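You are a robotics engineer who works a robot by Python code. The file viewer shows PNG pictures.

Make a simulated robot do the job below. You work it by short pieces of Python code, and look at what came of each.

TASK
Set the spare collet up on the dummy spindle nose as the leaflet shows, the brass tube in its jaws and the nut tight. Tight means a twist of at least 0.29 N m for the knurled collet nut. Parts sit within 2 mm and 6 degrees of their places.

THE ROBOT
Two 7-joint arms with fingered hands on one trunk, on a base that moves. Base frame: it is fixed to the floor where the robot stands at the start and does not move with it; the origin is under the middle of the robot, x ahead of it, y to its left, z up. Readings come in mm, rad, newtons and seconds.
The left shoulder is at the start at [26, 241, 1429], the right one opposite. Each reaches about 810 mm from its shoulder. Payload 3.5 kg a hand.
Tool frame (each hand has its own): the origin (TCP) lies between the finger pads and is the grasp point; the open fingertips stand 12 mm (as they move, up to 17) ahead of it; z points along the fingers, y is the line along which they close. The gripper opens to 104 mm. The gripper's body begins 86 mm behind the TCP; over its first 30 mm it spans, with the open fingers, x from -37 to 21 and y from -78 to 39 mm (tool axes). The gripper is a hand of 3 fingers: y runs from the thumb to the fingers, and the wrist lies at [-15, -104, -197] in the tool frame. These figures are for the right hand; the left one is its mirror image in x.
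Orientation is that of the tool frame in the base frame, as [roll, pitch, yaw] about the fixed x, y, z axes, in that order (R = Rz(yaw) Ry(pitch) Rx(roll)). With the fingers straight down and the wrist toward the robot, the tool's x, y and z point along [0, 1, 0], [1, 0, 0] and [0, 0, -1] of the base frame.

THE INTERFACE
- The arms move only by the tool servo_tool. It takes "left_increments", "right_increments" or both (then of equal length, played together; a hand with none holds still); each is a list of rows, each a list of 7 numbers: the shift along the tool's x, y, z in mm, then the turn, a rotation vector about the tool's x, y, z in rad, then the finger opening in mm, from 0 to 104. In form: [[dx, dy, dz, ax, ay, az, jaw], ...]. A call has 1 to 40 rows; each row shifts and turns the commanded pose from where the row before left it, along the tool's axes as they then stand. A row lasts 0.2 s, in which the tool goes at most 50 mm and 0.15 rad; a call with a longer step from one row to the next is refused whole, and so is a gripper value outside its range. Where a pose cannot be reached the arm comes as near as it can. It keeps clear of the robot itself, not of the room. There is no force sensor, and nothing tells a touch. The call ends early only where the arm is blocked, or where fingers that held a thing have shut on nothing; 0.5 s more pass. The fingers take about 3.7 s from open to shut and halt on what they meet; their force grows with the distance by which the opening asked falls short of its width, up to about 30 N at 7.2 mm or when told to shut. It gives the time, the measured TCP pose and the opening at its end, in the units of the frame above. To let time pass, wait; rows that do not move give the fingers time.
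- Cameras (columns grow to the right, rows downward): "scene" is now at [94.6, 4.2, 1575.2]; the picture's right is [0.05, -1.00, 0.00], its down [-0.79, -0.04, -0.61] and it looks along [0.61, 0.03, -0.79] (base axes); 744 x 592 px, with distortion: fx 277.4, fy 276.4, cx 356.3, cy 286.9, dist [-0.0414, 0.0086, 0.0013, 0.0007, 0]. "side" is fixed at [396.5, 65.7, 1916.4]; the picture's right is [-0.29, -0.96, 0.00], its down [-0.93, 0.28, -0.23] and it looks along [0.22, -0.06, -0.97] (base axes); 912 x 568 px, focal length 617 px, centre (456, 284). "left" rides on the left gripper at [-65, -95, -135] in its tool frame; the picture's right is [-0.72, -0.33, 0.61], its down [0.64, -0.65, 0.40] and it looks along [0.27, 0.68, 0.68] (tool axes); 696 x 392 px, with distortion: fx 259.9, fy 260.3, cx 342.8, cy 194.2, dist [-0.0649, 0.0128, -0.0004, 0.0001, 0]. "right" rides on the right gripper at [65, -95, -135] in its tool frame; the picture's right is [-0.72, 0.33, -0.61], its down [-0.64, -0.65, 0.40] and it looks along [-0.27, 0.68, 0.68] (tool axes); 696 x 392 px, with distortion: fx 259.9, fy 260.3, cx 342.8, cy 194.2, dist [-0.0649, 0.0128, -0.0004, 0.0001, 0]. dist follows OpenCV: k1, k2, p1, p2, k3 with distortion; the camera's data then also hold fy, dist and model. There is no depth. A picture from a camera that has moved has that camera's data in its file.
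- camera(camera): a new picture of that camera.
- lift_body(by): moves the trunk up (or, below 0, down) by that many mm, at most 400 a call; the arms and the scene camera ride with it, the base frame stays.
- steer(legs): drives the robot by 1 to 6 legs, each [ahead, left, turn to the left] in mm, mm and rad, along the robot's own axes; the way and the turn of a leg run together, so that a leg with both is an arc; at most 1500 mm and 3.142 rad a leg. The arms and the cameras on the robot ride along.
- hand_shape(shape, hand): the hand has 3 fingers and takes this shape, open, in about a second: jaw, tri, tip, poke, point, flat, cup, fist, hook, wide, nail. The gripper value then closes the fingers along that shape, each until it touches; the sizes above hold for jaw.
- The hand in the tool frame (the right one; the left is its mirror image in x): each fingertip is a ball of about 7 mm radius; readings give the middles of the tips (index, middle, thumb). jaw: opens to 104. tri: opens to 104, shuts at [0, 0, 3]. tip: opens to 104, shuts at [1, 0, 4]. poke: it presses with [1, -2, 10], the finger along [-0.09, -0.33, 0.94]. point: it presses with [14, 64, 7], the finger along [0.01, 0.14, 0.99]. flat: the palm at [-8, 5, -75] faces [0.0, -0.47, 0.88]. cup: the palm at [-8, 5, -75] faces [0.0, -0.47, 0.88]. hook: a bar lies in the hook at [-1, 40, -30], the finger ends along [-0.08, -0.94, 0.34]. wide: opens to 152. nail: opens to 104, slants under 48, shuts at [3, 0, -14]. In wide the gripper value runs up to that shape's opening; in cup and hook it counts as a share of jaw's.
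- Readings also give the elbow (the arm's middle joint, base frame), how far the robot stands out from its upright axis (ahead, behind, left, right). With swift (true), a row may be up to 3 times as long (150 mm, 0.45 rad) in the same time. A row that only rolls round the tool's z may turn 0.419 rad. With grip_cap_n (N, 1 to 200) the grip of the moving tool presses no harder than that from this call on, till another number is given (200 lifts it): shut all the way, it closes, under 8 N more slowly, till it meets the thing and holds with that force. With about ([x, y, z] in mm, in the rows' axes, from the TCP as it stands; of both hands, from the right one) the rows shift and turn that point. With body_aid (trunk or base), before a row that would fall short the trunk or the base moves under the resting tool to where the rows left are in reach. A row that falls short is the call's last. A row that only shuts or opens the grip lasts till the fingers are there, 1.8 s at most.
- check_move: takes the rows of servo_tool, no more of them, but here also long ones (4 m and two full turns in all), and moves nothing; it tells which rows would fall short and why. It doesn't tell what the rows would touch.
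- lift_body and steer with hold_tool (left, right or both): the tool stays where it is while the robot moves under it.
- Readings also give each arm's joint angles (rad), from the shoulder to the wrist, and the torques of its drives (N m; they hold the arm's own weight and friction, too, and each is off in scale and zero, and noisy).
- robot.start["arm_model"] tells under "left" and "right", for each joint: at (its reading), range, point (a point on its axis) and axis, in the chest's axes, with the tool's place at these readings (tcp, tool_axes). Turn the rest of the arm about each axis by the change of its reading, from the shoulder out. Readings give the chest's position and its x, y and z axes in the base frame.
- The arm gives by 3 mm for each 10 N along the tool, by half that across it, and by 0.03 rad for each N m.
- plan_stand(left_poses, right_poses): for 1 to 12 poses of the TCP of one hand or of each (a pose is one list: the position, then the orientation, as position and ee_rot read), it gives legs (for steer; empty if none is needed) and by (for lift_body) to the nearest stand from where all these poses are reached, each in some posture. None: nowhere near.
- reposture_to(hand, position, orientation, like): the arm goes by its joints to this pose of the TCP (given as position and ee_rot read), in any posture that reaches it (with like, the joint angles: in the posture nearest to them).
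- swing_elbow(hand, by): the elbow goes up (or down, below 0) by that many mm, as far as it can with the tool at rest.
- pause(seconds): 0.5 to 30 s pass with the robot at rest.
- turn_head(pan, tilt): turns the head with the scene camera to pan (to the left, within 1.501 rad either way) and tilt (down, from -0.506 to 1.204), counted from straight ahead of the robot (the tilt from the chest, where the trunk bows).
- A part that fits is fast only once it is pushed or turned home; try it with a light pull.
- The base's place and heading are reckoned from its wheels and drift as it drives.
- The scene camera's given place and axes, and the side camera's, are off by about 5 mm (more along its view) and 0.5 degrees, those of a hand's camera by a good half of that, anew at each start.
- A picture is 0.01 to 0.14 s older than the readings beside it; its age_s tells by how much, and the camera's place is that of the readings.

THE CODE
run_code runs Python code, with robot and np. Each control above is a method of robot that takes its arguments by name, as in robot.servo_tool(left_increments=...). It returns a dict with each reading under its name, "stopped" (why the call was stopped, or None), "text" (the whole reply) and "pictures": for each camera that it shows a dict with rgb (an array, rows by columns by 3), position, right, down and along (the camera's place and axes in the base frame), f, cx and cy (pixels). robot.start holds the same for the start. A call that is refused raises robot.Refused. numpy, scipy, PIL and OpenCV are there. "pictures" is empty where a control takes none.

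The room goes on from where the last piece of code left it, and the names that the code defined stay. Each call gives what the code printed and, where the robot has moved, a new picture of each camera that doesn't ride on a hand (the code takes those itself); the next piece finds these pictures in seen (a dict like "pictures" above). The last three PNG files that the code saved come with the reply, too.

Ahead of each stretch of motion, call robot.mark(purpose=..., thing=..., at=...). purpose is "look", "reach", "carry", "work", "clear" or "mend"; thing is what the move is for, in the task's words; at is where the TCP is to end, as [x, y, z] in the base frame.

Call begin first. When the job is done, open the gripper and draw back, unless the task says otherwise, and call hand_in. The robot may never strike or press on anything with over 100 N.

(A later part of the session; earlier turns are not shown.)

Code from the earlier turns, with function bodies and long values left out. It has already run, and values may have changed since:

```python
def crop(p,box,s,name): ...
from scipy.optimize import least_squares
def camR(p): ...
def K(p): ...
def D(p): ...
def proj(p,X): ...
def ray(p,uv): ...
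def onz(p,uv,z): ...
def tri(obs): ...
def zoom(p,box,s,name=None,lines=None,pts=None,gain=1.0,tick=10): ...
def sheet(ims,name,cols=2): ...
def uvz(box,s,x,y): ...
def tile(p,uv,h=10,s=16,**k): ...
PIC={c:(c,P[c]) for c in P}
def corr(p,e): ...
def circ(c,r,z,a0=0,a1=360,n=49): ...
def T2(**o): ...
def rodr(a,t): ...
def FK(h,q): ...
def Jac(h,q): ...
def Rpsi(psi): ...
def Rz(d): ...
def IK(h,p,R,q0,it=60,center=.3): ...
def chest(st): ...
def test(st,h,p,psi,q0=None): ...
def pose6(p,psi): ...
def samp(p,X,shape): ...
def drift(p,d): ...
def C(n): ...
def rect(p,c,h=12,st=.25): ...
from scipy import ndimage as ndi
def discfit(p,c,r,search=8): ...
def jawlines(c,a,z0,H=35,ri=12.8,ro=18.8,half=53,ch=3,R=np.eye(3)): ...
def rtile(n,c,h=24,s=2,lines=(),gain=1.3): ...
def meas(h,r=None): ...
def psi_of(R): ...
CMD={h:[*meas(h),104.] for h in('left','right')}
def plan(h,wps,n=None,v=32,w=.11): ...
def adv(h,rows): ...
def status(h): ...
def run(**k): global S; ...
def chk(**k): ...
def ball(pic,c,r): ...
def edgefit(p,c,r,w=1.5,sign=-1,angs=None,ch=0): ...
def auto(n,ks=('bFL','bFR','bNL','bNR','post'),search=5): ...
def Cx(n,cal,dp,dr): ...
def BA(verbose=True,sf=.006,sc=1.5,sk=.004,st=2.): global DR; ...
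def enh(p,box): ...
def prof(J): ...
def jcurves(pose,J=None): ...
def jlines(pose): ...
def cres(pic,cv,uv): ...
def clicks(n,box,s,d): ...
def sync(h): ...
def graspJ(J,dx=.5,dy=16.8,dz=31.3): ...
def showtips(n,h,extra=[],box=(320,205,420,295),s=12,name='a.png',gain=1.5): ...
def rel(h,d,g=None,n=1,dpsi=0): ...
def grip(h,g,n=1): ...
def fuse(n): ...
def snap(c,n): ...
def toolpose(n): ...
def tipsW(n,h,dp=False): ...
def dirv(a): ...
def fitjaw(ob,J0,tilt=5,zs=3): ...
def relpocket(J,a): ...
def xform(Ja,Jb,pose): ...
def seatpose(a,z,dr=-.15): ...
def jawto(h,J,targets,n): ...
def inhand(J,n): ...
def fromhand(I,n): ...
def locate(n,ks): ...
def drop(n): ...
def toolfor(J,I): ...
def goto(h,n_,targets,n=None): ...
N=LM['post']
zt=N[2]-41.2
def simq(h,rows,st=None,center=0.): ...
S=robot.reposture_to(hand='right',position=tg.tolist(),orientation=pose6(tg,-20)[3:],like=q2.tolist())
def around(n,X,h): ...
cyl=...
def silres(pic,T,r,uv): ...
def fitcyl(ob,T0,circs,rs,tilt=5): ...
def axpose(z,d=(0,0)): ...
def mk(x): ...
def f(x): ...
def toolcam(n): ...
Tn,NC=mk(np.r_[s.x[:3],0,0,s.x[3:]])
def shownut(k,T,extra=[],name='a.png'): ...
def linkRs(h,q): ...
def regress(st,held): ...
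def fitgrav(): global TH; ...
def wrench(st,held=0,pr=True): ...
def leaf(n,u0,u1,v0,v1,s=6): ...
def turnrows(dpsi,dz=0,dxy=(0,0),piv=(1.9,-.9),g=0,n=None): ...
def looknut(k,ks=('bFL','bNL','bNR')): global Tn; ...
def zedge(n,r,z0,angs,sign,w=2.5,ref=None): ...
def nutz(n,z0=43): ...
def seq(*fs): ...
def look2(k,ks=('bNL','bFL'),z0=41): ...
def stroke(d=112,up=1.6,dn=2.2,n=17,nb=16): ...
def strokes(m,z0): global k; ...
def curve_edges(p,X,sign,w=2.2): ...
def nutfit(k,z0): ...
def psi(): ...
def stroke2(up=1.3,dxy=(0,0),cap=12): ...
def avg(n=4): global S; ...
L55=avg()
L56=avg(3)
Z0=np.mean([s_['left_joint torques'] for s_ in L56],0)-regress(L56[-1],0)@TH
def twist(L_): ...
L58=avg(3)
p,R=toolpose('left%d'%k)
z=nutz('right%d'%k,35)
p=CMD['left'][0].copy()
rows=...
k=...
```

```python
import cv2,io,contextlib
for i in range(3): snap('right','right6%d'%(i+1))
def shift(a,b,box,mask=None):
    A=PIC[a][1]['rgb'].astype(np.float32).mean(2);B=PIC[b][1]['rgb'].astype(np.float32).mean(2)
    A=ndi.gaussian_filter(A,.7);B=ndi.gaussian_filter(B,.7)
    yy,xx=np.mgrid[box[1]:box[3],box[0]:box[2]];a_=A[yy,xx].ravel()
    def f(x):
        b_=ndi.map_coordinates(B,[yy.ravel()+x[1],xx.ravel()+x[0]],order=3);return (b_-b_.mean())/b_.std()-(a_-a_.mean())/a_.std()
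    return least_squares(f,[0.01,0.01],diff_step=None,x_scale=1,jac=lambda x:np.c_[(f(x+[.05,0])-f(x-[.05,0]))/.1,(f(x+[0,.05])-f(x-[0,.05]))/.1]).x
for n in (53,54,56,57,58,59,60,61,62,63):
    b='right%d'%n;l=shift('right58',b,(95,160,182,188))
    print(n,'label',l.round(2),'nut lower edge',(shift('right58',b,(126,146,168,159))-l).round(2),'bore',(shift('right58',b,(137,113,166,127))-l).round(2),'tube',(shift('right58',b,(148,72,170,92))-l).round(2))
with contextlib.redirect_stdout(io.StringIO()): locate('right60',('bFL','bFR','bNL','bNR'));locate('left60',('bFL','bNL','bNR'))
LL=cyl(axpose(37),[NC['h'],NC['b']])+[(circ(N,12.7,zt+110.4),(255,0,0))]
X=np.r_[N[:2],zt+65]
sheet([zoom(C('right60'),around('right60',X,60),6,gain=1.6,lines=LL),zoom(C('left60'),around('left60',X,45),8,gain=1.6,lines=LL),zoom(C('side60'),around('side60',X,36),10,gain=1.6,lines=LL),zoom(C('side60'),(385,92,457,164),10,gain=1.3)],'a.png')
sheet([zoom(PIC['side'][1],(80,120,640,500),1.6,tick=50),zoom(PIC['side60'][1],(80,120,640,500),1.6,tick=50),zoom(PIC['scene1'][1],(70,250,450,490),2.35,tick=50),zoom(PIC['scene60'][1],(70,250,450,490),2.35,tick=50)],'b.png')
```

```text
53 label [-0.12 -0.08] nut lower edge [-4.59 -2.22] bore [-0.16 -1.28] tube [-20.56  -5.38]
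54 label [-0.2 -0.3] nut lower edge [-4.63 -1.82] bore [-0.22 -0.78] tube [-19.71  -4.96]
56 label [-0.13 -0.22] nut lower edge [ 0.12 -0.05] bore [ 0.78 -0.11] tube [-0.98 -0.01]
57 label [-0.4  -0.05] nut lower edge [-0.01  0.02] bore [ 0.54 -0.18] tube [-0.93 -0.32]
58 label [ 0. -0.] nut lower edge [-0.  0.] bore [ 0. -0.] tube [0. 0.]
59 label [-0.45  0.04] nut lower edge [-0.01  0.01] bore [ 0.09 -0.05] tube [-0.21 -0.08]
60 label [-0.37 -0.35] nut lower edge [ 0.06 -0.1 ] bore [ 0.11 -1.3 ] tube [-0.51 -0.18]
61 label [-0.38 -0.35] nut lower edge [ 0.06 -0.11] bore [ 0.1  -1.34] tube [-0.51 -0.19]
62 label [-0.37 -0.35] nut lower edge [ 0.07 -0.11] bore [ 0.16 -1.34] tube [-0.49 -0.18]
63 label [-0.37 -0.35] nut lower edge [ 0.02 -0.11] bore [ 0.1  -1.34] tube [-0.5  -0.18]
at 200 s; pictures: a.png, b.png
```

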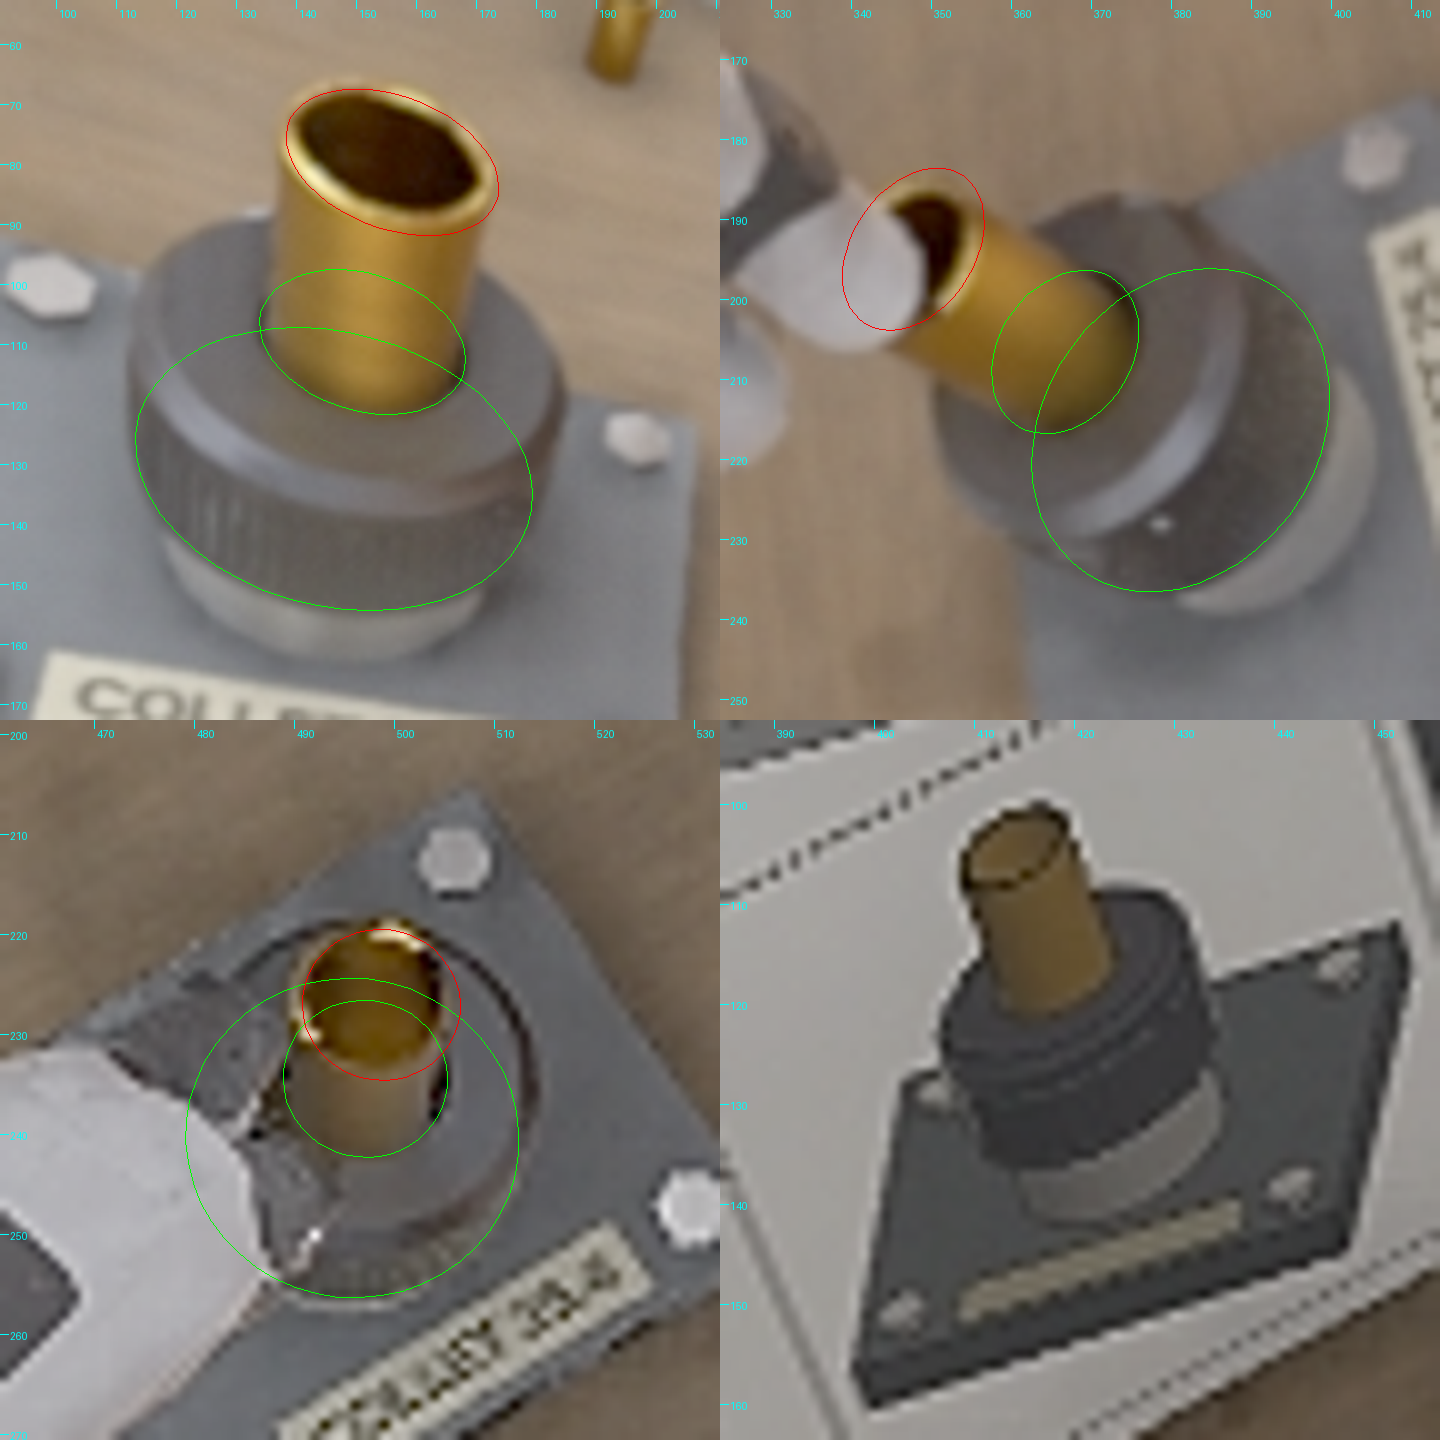

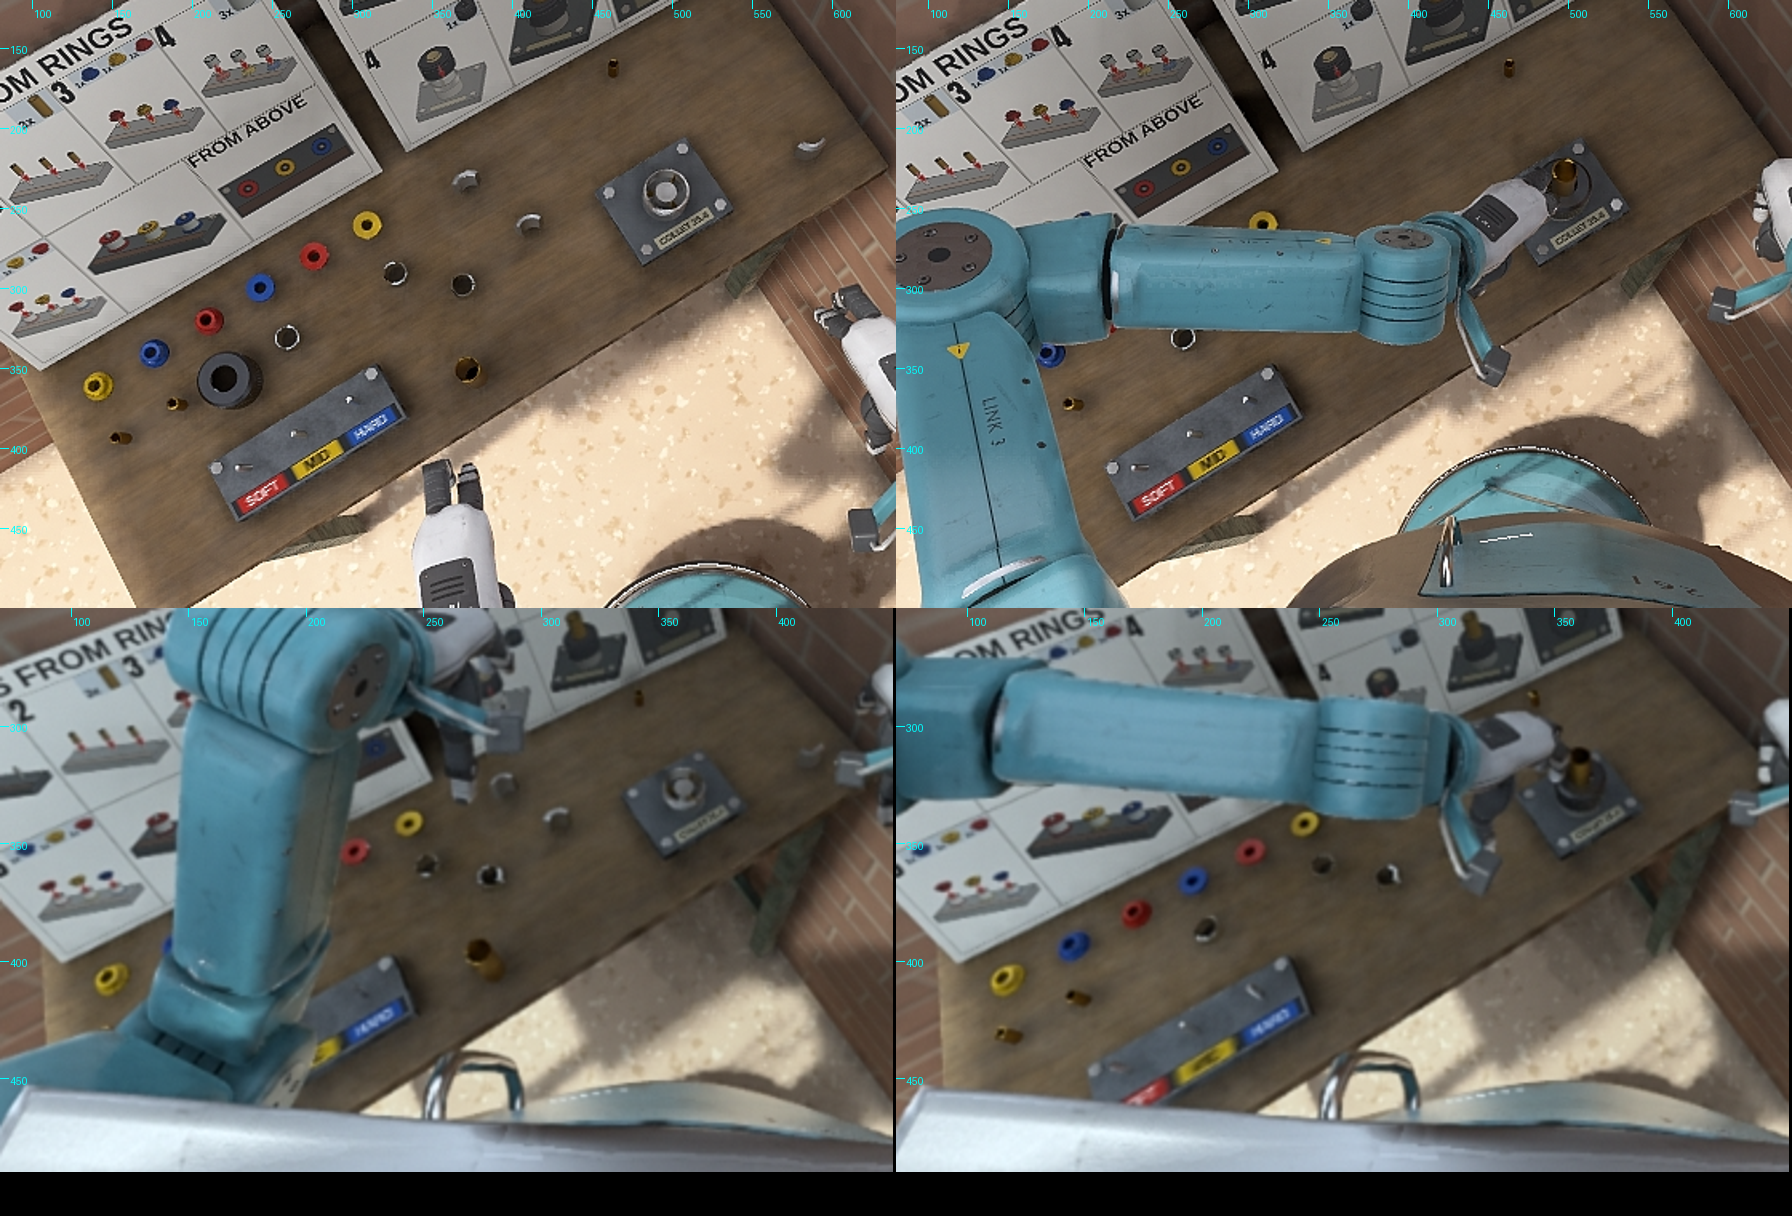

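Request:
hand_in()

```text
Handed in.
```

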